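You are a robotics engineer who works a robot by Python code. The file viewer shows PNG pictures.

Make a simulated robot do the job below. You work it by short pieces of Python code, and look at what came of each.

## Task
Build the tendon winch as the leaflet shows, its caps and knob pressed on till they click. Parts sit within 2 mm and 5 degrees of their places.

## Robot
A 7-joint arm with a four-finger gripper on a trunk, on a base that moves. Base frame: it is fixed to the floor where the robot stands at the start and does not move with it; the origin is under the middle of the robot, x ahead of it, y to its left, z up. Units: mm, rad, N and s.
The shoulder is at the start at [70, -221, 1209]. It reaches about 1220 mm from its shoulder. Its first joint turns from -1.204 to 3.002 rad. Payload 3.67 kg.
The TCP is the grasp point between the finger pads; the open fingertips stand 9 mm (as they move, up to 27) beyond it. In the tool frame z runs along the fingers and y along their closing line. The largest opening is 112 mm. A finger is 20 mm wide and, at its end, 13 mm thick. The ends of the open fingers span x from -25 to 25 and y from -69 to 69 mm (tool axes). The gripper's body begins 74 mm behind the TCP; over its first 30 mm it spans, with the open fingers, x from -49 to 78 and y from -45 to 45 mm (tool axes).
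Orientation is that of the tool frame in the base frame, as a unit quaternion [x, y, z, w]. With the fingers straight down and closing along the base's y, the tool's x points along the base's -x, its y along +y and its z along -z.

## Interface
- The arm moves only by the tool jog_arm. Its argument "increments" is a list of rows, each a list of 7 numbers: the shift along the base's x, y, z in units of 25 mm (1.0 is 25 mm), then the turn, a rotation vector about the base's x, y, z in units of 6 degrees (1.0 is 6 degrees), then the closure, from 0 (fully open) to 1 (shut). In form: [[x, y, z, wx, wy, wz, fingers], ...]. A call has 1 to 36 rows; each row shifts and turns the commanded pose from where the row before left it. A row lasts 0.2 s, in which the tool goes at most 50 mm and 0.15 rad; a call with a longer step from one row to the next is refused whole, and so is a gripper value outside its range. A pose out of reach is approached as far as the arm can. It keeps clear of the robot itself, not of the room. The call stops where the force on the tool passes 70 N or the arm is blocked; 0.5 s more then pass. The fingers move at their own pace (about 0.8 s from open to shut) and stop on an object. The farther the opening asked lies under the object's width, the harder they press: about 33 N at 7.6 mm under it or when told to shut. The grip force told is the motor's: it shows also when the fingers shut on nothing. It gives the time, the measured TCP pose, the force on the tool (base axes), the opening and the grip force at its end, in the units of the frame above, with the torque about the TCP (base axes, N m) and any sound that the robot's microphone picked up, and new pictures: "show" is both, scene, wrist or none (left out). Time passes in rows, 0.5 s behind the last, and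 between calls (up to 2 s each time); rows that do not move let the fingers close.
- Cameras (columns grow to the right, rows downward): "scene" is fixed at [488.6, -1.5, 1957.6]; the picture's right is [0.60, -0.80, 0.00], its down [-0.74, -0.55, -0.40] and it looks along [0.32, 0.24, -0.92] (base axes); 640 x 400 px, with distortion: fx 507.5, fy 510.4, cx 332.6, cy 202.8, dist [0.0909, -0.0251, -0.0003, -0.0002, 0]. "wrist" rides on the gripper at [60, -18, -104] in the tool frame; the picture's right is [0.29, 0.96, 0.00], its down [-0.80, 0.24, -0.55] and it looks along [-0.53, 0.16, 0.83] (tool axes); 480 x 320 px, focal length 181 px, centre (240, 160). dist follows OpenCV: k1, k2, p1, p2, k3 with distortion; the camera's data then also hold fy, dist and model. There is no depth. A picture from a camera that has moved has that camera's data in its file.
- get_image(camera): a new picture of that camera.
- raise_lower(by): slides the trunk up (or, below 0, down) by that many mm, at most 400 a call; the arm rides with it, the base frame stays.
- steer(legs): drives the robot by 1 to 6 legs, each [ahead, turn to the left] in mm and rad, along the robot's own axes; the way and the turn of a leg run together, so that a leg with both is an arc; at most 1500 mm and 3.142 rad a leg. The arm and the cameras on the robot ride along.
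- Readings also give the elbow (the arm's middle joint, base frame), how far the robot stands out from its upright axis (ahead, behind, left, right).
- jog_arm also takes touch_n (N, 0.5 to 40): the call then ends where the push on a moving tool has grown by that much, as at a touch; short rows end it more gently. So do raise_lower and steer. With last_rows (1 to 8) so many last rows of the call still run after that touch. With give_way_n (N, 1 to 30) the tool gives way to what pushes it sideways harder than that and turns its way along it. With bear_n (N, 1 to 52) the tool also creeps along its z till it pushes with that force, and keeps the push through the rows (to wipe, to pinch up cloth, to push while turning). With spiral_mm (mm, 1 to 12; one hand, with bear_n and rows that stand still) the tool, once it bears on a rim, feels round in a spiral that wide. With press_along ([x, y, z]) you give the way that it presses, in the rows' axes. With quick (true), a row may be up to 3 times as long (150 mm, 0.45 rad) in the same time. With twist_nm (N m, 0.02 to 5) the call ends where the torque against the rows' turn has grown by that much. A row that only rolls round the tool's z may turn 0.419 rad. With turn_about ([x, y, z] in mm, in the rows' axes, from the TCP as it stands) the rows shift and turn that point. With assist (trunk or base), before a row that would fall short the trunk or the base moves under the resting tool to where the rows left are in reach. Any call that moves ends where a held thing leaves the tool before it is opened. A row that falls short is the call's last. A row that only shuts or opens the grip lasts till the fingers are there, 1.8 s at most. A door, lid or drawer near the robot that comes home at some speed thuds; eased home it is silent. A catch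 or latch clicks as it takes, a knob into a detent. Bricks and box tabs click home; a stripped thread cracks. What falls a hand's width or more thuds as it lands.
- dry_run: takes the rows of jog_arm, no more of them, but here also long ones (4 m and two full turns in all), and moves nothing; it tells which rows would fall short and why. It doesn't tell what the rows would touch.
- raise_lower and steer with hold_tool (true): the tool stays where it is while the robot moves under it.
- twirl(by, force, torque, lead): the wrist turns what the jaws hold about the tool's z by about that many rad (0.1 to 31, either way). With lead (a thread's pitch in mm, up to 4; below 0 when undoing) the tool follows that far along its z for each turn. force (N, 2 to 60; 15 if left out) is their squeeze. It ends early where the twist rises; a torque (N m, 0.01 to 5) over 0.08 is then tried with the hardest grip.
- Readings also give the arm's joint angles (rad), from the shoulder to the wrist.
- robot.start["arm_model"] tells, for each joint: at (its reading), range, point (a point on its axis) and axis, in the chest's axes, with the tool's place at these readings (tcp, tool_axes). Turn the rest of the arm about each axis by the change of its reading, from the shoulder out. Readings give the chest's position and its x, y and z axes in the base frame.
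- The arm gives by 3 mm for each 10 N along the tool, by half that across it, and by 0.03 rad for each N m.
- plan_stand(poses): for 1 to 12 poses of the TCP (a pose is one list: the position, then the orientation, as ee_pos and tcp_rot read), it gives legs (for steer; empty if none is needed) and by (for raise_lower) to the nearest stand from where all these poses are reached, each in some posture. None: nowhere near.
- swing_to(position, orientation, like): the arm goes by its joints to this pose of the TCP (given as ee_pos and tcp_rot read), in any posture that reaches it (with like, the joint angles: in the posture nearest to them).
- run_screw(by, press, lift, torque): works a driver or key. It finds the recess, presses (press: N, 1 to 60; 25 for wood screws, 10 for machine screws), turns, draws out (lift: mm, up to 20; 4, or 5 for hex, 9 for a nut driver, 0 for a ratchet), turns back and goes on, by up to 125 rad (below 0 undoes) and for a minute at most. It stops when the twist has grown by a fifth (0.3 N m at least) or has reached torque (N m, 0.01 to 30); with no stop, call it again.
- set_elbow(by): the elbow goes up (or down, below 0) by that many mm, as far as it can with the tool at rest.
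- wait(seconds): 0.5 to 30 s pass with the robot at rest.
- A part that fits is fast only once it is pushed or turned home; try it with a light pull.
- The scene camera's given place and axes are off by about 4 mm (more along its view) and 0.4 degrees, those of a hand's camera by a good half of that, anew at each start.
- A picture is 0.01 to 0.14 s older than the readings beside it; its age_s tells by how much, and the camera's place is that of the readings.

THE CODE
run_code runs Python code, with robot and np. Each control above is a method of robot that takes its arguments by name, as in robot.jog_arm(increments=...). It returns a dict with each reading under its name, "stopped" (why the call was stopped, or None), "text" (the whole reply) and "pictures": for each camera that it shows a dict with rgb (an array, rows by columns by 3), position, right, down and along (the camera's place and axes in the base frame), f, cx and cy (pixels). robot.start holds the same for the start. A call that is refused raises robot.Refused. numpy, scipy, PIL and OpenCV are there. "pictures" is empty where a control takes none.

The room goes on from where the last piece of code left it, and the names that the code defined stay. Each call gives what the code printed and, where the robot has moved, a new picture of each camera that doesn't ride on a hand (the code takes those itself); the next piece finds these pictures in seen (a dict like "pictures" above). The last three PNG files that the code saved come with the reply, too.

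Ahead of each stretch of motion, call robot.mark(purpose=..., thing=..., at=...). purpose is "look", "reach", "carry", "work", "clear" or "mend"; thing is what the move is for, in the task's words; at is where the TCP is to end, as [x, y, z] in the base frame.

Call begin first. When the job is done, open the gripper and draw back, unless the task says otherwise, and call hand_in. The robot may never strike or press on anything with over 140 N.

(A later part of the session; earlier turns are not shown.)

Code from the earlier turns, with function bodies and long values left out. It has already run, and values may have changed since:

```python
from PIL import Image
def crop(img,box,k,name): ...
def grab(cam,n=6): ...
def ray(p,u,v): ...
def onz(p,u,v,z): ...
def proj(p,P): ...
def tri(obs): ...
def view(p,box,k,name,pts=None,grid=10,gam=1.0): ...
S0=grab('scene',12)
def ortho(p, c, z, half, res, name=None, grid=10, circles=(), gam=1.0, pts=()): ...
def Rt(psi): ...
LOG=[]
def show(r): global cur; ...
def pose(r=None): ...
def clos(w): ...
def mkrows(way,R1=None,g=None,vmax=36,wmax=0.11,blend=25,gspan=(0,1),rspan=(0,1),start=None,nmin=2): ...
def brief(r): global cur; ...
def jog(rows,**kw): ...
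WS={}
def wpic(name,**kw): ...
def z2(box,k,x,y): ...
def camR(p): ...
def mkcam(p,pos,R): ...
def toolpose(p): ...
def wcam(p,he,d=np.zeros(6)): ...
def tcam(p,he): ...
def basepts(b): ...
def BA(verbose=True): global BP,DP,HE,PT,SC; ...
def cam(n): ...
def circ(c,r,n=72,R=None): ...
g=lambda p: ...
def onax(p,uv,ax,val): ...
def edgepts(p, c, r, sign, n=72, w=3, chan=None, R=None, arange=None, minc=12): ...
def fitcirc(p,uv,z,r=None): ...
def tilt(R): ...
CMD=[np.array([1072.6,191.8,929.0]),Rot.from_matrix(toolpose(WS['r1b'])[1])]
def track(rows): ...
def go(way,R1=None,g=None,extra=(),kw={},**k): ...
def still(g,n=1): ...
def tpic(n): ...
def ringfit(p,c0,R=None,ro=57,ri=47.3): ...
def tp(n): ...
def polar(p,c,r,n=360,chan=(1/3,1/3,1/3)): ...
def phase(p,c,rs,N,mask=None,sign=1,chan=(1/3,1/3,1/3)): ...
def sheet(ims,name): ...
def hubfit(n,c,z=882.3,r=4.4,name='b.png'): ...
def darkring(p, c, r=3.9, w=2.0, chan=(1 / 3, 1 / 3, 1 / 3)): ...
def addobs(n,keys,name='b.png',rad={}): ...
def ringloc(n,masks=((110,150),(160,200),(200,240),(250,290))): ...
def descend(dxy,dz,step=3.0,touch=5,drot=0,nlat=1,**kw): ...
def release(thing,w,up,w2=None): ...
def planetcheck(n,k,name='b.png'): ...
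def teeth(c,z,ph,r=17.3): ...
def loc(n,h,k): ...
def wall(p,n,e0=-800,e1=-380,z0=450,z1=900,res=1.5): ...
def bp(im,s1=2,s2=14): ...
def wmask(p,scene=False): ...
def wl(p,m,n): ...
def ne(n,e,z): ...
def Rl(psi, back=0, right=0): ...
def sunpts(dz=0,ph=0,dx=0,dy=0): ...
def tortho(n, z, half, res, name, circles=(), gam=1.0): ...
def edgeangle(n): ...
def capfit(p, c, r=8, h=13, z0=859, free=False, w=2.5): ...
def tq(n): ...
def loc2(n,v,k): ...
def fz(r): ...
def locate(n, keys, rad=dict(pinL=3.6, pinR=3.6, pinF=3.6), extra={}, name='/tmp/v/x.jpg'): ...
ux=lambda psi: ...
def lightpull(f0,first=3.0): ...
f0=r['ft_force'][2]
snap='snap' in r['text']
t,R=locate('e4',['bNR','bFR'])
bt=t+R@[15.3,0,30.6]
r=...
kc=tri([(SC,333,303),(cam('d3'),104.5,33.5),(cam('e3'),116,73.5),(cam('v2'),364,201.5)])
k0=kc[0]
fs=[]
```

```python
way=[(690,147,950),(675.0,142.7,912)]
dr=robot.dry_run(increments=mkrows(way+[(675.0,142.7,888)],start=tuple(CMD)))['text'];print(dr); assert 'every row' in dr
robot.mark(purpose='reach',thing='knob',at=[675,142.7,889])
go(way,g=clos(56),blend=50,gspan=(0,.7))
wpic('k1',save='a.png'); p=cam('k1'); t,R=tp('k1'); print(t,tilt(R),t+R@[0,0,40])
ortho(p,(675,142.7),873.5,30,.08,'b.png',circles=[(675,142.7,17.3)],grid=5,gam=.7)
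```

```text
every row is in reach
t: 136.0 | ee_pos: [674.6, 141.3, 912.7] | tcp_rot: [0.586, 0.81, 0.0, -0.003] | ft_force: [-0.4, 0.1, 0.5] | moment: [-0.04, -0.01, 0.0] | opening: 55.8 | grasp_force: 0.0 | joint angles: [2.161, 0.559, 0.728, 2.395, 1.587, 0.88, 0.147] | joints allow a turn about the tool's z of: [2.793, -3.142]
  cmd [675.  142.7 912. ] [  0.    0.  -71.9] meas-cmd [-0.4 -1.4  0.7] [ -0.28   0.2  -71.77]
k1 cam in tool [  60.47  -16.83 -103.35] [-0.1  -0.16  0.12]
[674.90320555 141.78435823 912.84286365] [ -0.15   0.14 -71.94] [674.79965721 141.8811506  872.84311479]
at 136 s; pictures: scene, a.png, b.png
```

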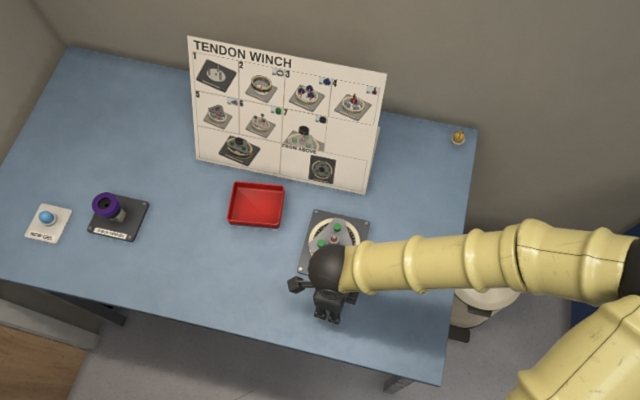

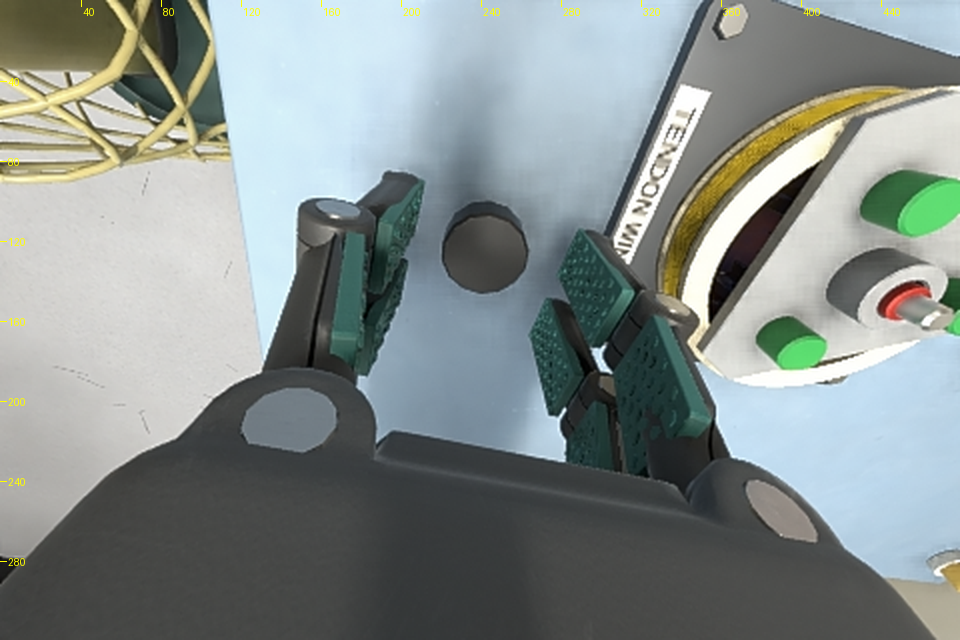

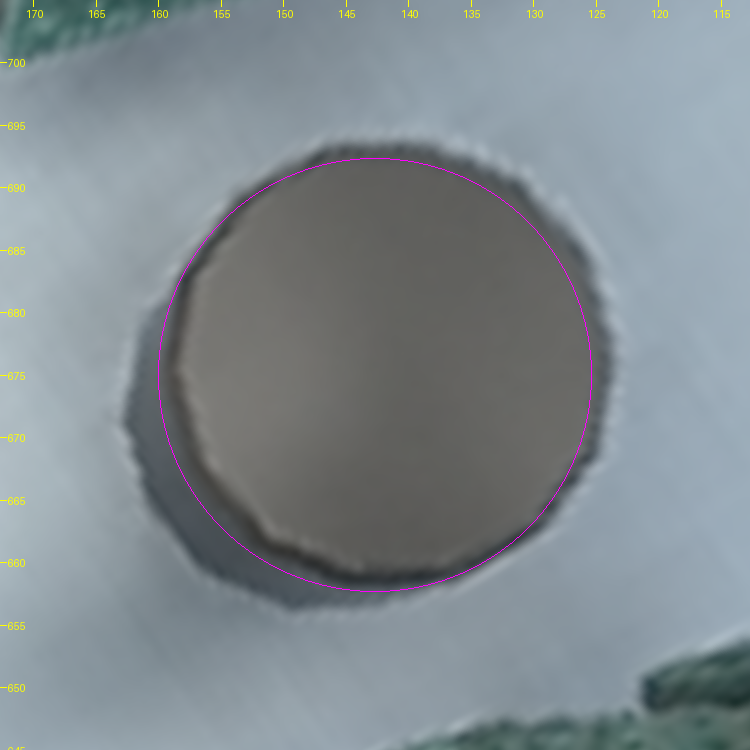

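```python
go([CMD[0]+[0.9,-0.4,-23.6]],g=clos(44),extra=still(1.0,2))
assert 31<cur['opening']<36.5
wpic('k2',save=None); print(tp('k2')[0])
robot.mark(purpose='carry',thing="knob onto the sun gear's stub",at=[782.3,219.6,953])
go([CMD[0]+[3,2,68],(779,217,970),(782.1,219.8,959)],blend=40)
wpic('k3',save='a.png')
tortho('k3',15.7,28,.08,'b.png',circles=[(0,0,17.5)],gam=.7);
```

```text
t: 137.6 | ee_pos: [676.3, 142.1, 889.0] | tcp_rot: [0.587, 0.81, -0.001, -0.004] | ft_force: [0.3, 0.6, -0.1] | mean force: [-0.1, 0.0, -0.02] | moment: [-0.01, 0.0, -0.01] | opening: 34.8 | grasp_force: 33.2 | joint angles: [2.121, 0.548, 0.705, 2.382, 1.531, 0.859, 0.173] | joints allow a turn about the tool's z of: [2.793, -3.142]
  cmd [675.9 142.3 888.4] [  0.    0.  -71.9] meas-cmd [ 0.4 -0.2  0.6] [ -0.44   0.18 -71.86]
k2 cam in tool [  59.56  -18.26 -103.47] [-0.15 -0.18 -0.12]
[676.22065242 142.0051514  889.22164251]
t: 139.7 | ee_pos: [783.1, 219.7, 959.3] | tcp_rot: [0.587, 0.81, -0.002, -0.003] | ft_force: [0.1, 1.1, 0.0] | moment: [0.0, -0.01, 0.02] | opening: 34.8 | grasp_force: 32.3 | joint angles: [2.147, 0.525, 0.826, 2.103, 1.847, 0.977, -0.164] | joints allow a turn about the tool's z of: [3.84, -2.793]
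  cmd [782.1 219.8 959. ] [  0.    0.  -71.9] meas-cmd [ 1.  -0.1  0.3] [ -0.41   0.02 -71.86]
k3 cam in tool [  61.36  -18.89 -103.82] [-0.21  0.01 -0.08]
at 140 s; pictures: scene, a.png, b.png
```

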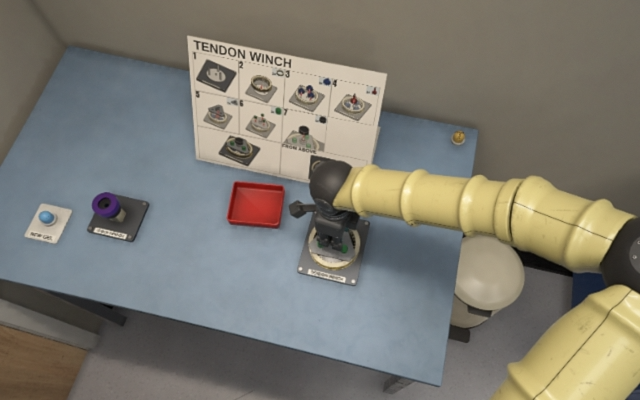

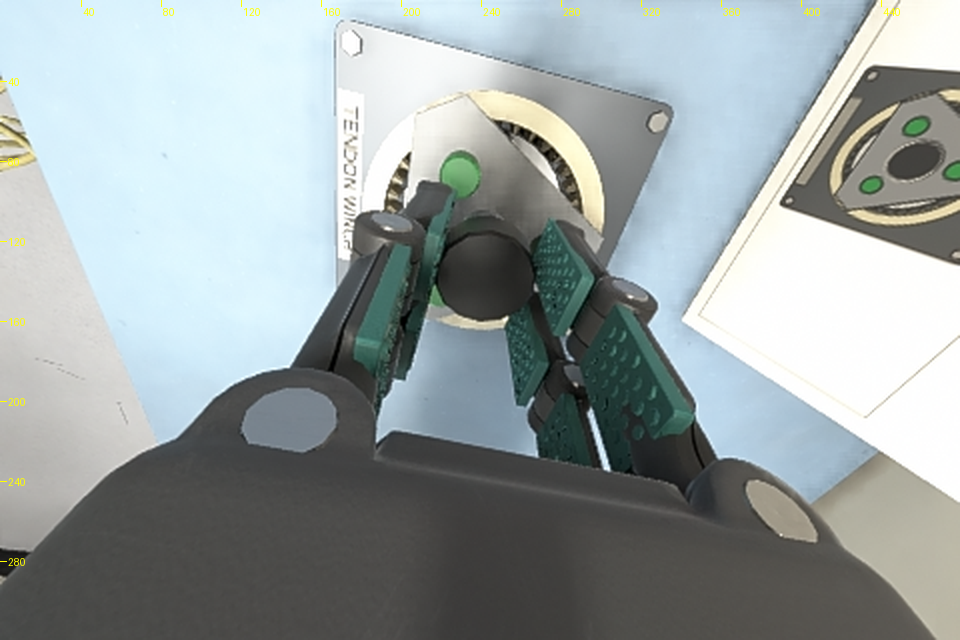

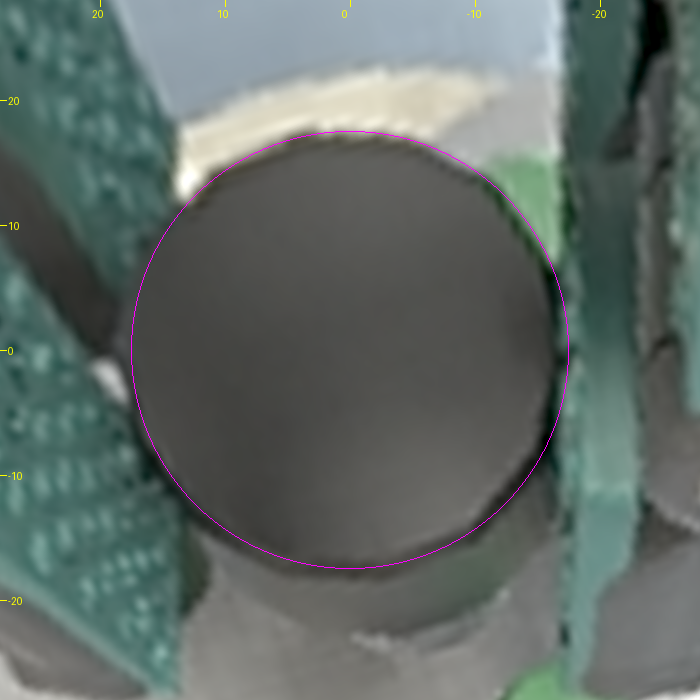

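```python
t,R=locate('k3',['bNL','bFL'],name='a.png'); bt=t+R@[0.6,0.2,30]; tg=np.array([782.3,219.4,924.3]); print(bt,tg-bt)
print('capL',capfit(cam('k3'),PT['pinL'][:2],r=7.75,h=12.3,z0=899.7),PT['pinL'])
```

```text
k3 tool [782.21 219.96 959.48] [ -0.24   0.13 -71.82] dp [-0.21 -0.57 -0.14 -0.01  0.01  0.02] res [-0.  0. -0. -0.]
[782.0872505  220.65788446 929.47912302] [ 0.2127495  -1.25788446 -5.17912302]
capL (array([758.44, 237.87]), 0.27) [758.41117283 237.70303855 908.26913522]
at 140 s; pictures: a.png
```

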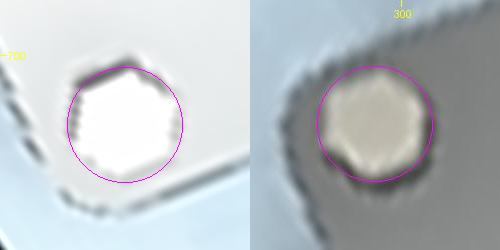

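```python
r=jog([[0.15/25,-1.0/25,-1.6/25,0,0,0,1.0]]+[[0,0,-2.2/25,0,0,0,1.0]]*2)
robot.mark(purpose='work',thing='press the knob on till it clicks',at=[782.4,218.9,946])
r=jog(still(1.0,7),bear_n=22); f0=r['ft_force'][2]; snap='snap' in r['text']
wpic('k4',save='a.png'); t,R=locate('k4',['bNL','bFL']); bt=t+R@[0.6,0.2,30]; print(bt,tg-bt)
tortho('k4',15.7,28,.08,'b.png',circles=[(0,0,17.5)],gam=.7);
```

```text
t: 140.7 | ee_pos: [781.4, 219.3, 953.8] | tcp_rot: [0.586, 0.81, -0.001, -0.004] | ft_force: [0.2, -0.2, 0.4] | moment: [0.0, 0.01, -0.01] | opening: 34.8 | grasp_force: 33.5 | joint angles: [2.14, 0.524, 0.82, 2.103, 1.836, 0.97, -0.161] | joints allow a turn about the tool's z of: [3.84, -2.793]
t: 142.2 | ee_pos: [782.7, 218.2, 945.0] | tcp_rot: [0.586, 0.81, 0.001, -0.004] | ft_force: [0.4, -3.3, 22.9] | mean force: [0.34, -1.19, 13.3] | moment: [0.0, 0.04, -0.02] | opening: 34.8 | grasp_force: 32.8 | joint angles: [2.128, 0.52, 0.813, 2.101, 1.819, 0.958, -0.154] | joints allow a turn about the tool's z of: [3.84, -2.793] | heard: snap
k4 cam in tool [  60.76  -18.05 -104.78] [-0.08 -0.19  0.05]
k4 tool [782.52 218.64 945.48] [ -0.18   0.25 -71.86] dp [ 0.12  0.03 -0.4  -0.   -0.    0.02] res [ 0.   0.1 -0.  -0.1]
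[782.4273338  219.40636939 915.4868385 ] [-0.1273338  -0.00636939  8.8131615 ]
at 142 s; pictures: scene, a.png, b.png
```

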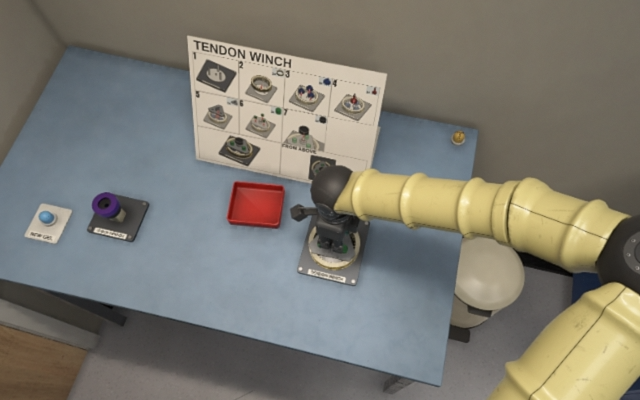

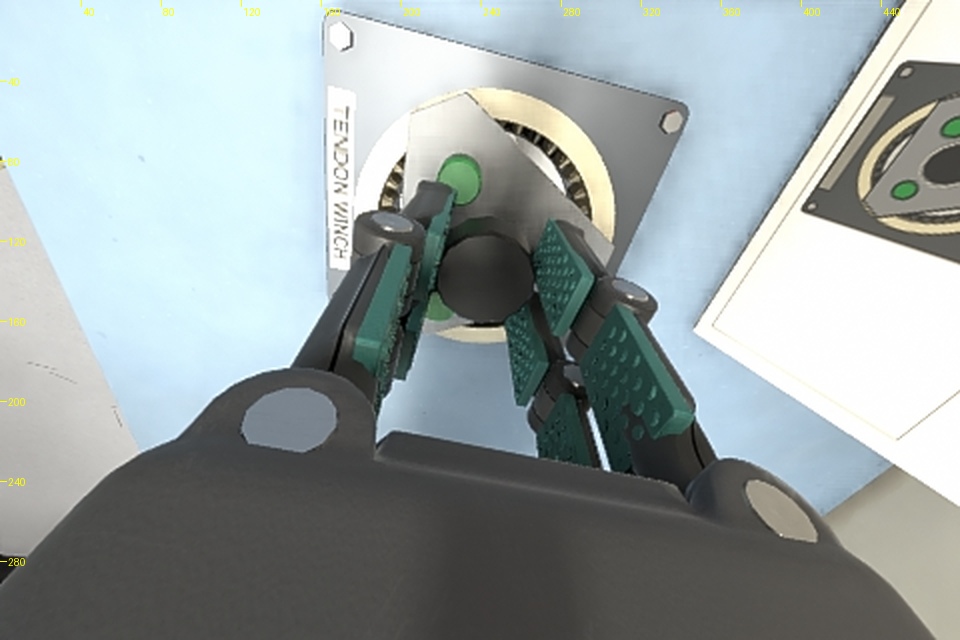

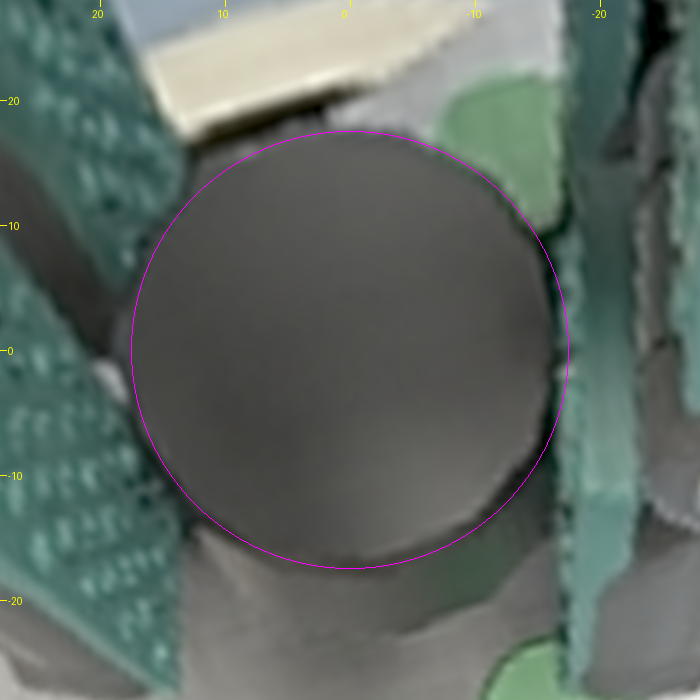

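```python
robot.mark(purpose='clear',thing='knob',at=[782.5,218.8,985])
r=jog([[0,0,7.8/3/25,0,0,0,1.0]]*3)
CMD[0]=np.array([782.5,218.9,945.5-max(r['ft_force'][2],0)/2.6]); CMD[1]=Rt(-71.9)
release('knob',48,36,90)
wpic('k5',save='a.png'); t,R=locate('k5',['bNL','bFL'])
c=BP[:2]; pts=[circ([*c,930.5],17.5,48),circ([*c,916],18,48)]
for k in('pinF','pinL','pinR'): pts+=[circ([*PT[k][:2],912.4],7.5,24)]
view(WS['k5'],(175,40,315,170),8,'b.png',gam=.8,pts=proj(cam('k5'),np.vstack(pts)))
```

```text
t: 143.0 | ee_pos: [783.0, 218.2, 945.0] | tcp_rot: [0.587, 0.81, 0.0, -0.005] | ft_force: [-0.5, -0.6, 0.6] | moment: [0.0, 0.01, -0.04] | opening: 34.8 | grasp_force: 33.1 | joint angles: [2.129, 0.522, 0.815, 2.101, 1.822, 0.96, -0.155] | joints allow a turn about the tool's z of: [3.84, -2.793]
t: 144.4 | ee_pos: [782.4, 218.4, 981.6] | tcp_rot: [0.586, 0.81, -0.001, -0.001] | ft_force: [0.4, 1.3, 0.5] | moment: [0.01, -0.04, 0.01] | opening: 90.5 | grasp_force: 0.1 | joint angles: [2.176, 0.536, 0.84, 2.105, 1.876, 1.005, -0.18] | joints allow a turn about the tool's z of: [3.84, -2.793]
k5 cam in tool [  61.84  -16.89 -103.43] [-0.15 -0.07 -0.05]
k5 tool [782.97 218.89 981.1 ] [ -0.01  -0.02 -71.79] dp [ 0.43 -0.78 -0.63 -0.03 -0.01 -0.02] res [ 0.1 -0.  -0.1  0.1]
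at 144 s; pictures: scene, a.png, b.png
```

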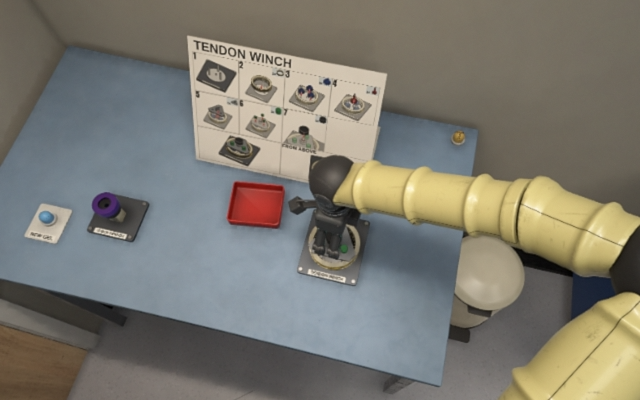

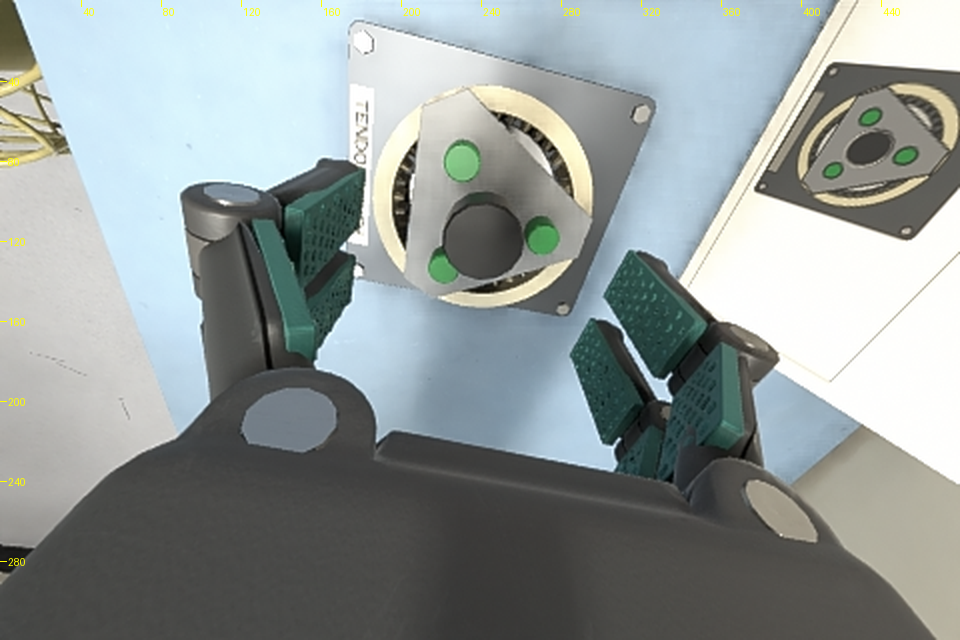

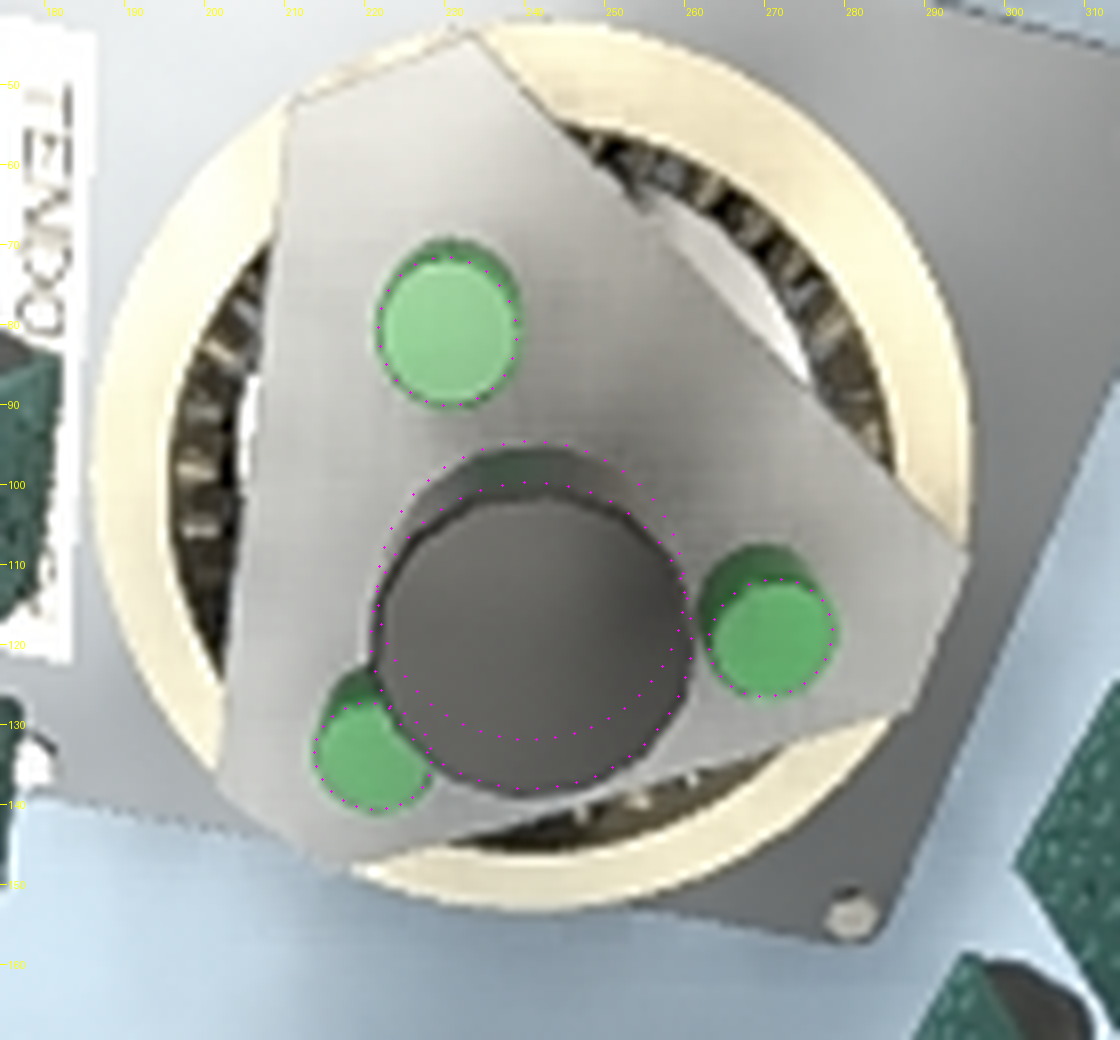

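```python
print('ring',fitcirc(cam('k5'),edgepts(cam('k5'),[*BP[:2],892.7],57,-1,w=2,minc=15,chan=(1,0,0)),892.7),BP[:2])
robot.mark(purpose='clear',thing='finished tendon winch',at=[715,105,1020])
go([(715,105,1020)],g=0.0)
wpic('z',save='a.png')
S9=grab('scene',6)
view(S9,(280,190,390,300),8,'b.png',grid=0)
df=np.abs(S9['rgb']/S9['rgb'][200:260,150:220].mean()-S0['rgb']/S0['rgb'][200:260,150:220].mean()).mean(2)
Image.fromarray(np.clip(df*600,0,255).astype(np.uint8)).resize((960,600)).save('c.png')
```

```text
ring (array([782.51, 219.5 ,  56.95]), 68, 0.1) [782.26418575 219.60503312]
t: 146.1 | ee_pos: [714.6, 104.4, 1020.2] | tcp_rot: [0.587, 0.81, -0.002, -0.002] | ft_force: [-0.4, -0.4, -1.0] | moment: [0.01, -0.07, 0.0] | opening: 110.0 | grasp_force: 0.2 | joint angles: [2.353, 0.749, 0.766, 2.384, 1.84, 1.049, -0.134] | joints allow a turn about the tool's z of: [4.014, -2.793]
  cmd [ 715.  105. 1020.] [  0.    0.  -71.9] meas-cmd [-0.4 -0.6  0.2] [ -0.32  -0.05 -71.86]
z cam in tool [  58.47  -18.48 -101.85] [-0.11 -0.04 -0.16]
at 146 s; pictures: scene, a.png, b.png, c.png
```

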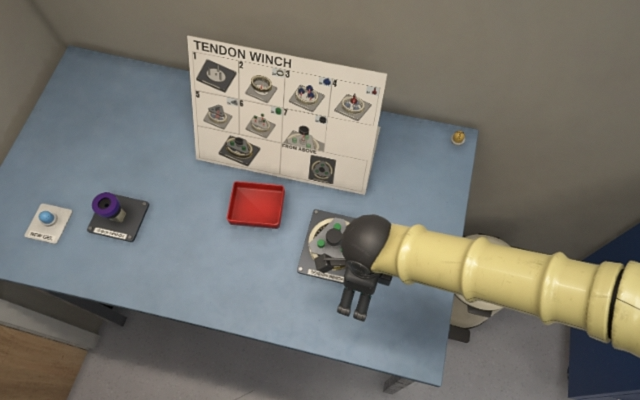

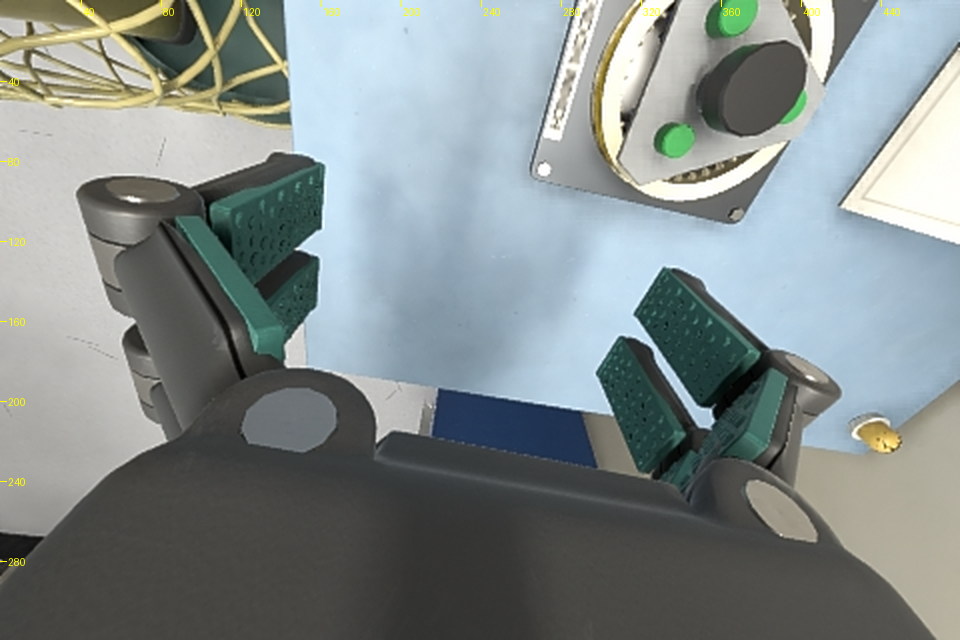

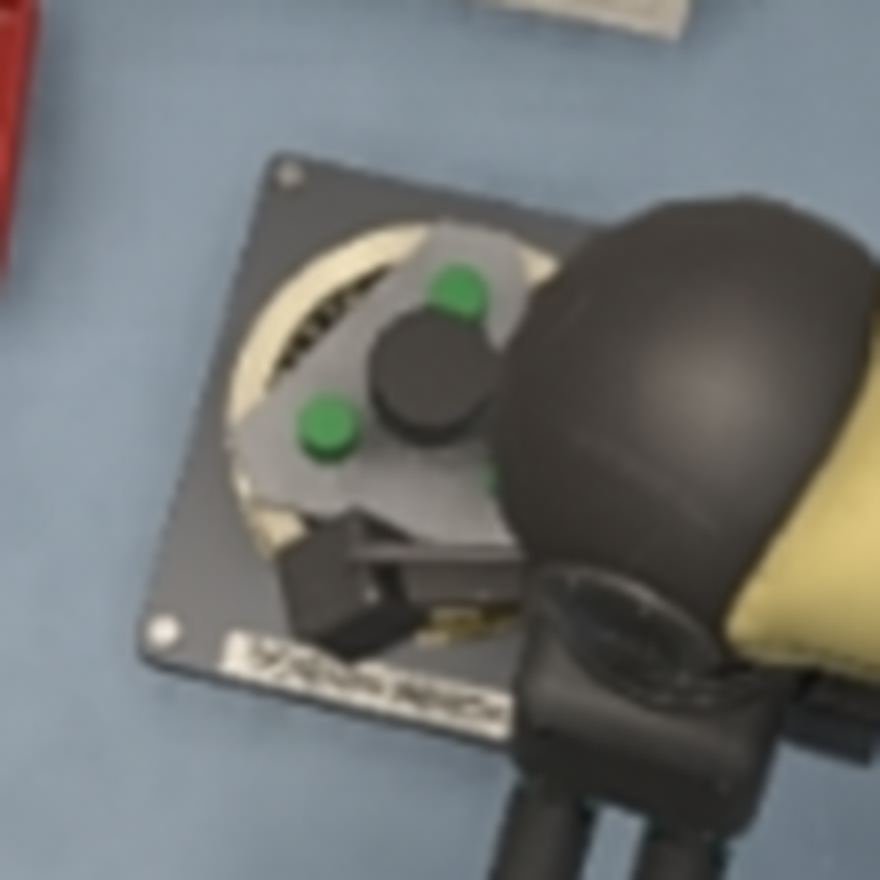

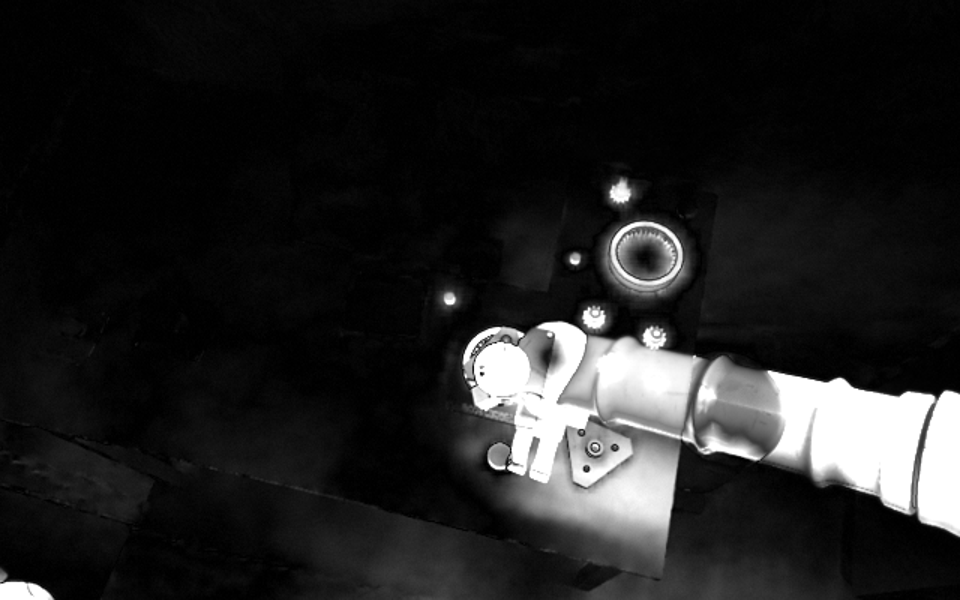

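```python
for l in LOG:
    h=[x for x in l['text'].split('\n') if 'heard' in x]
    if h: print(l['t'],h)
print(max(np.linalg.norm(l['ft_force']) for l in LOG))
```

```text
96.7 ['heard: snap']
98.0 ['heard: pop']
101.2 ['heard: snap']
116.3 ['heard: snap']
130.1 ['heard: snap']
142.2 ['heard: snap']
24.67326488326991
at 146 s; pictures: none, as the robot has not moved
```

Request:
hand_in()

```text
Handed in.
```

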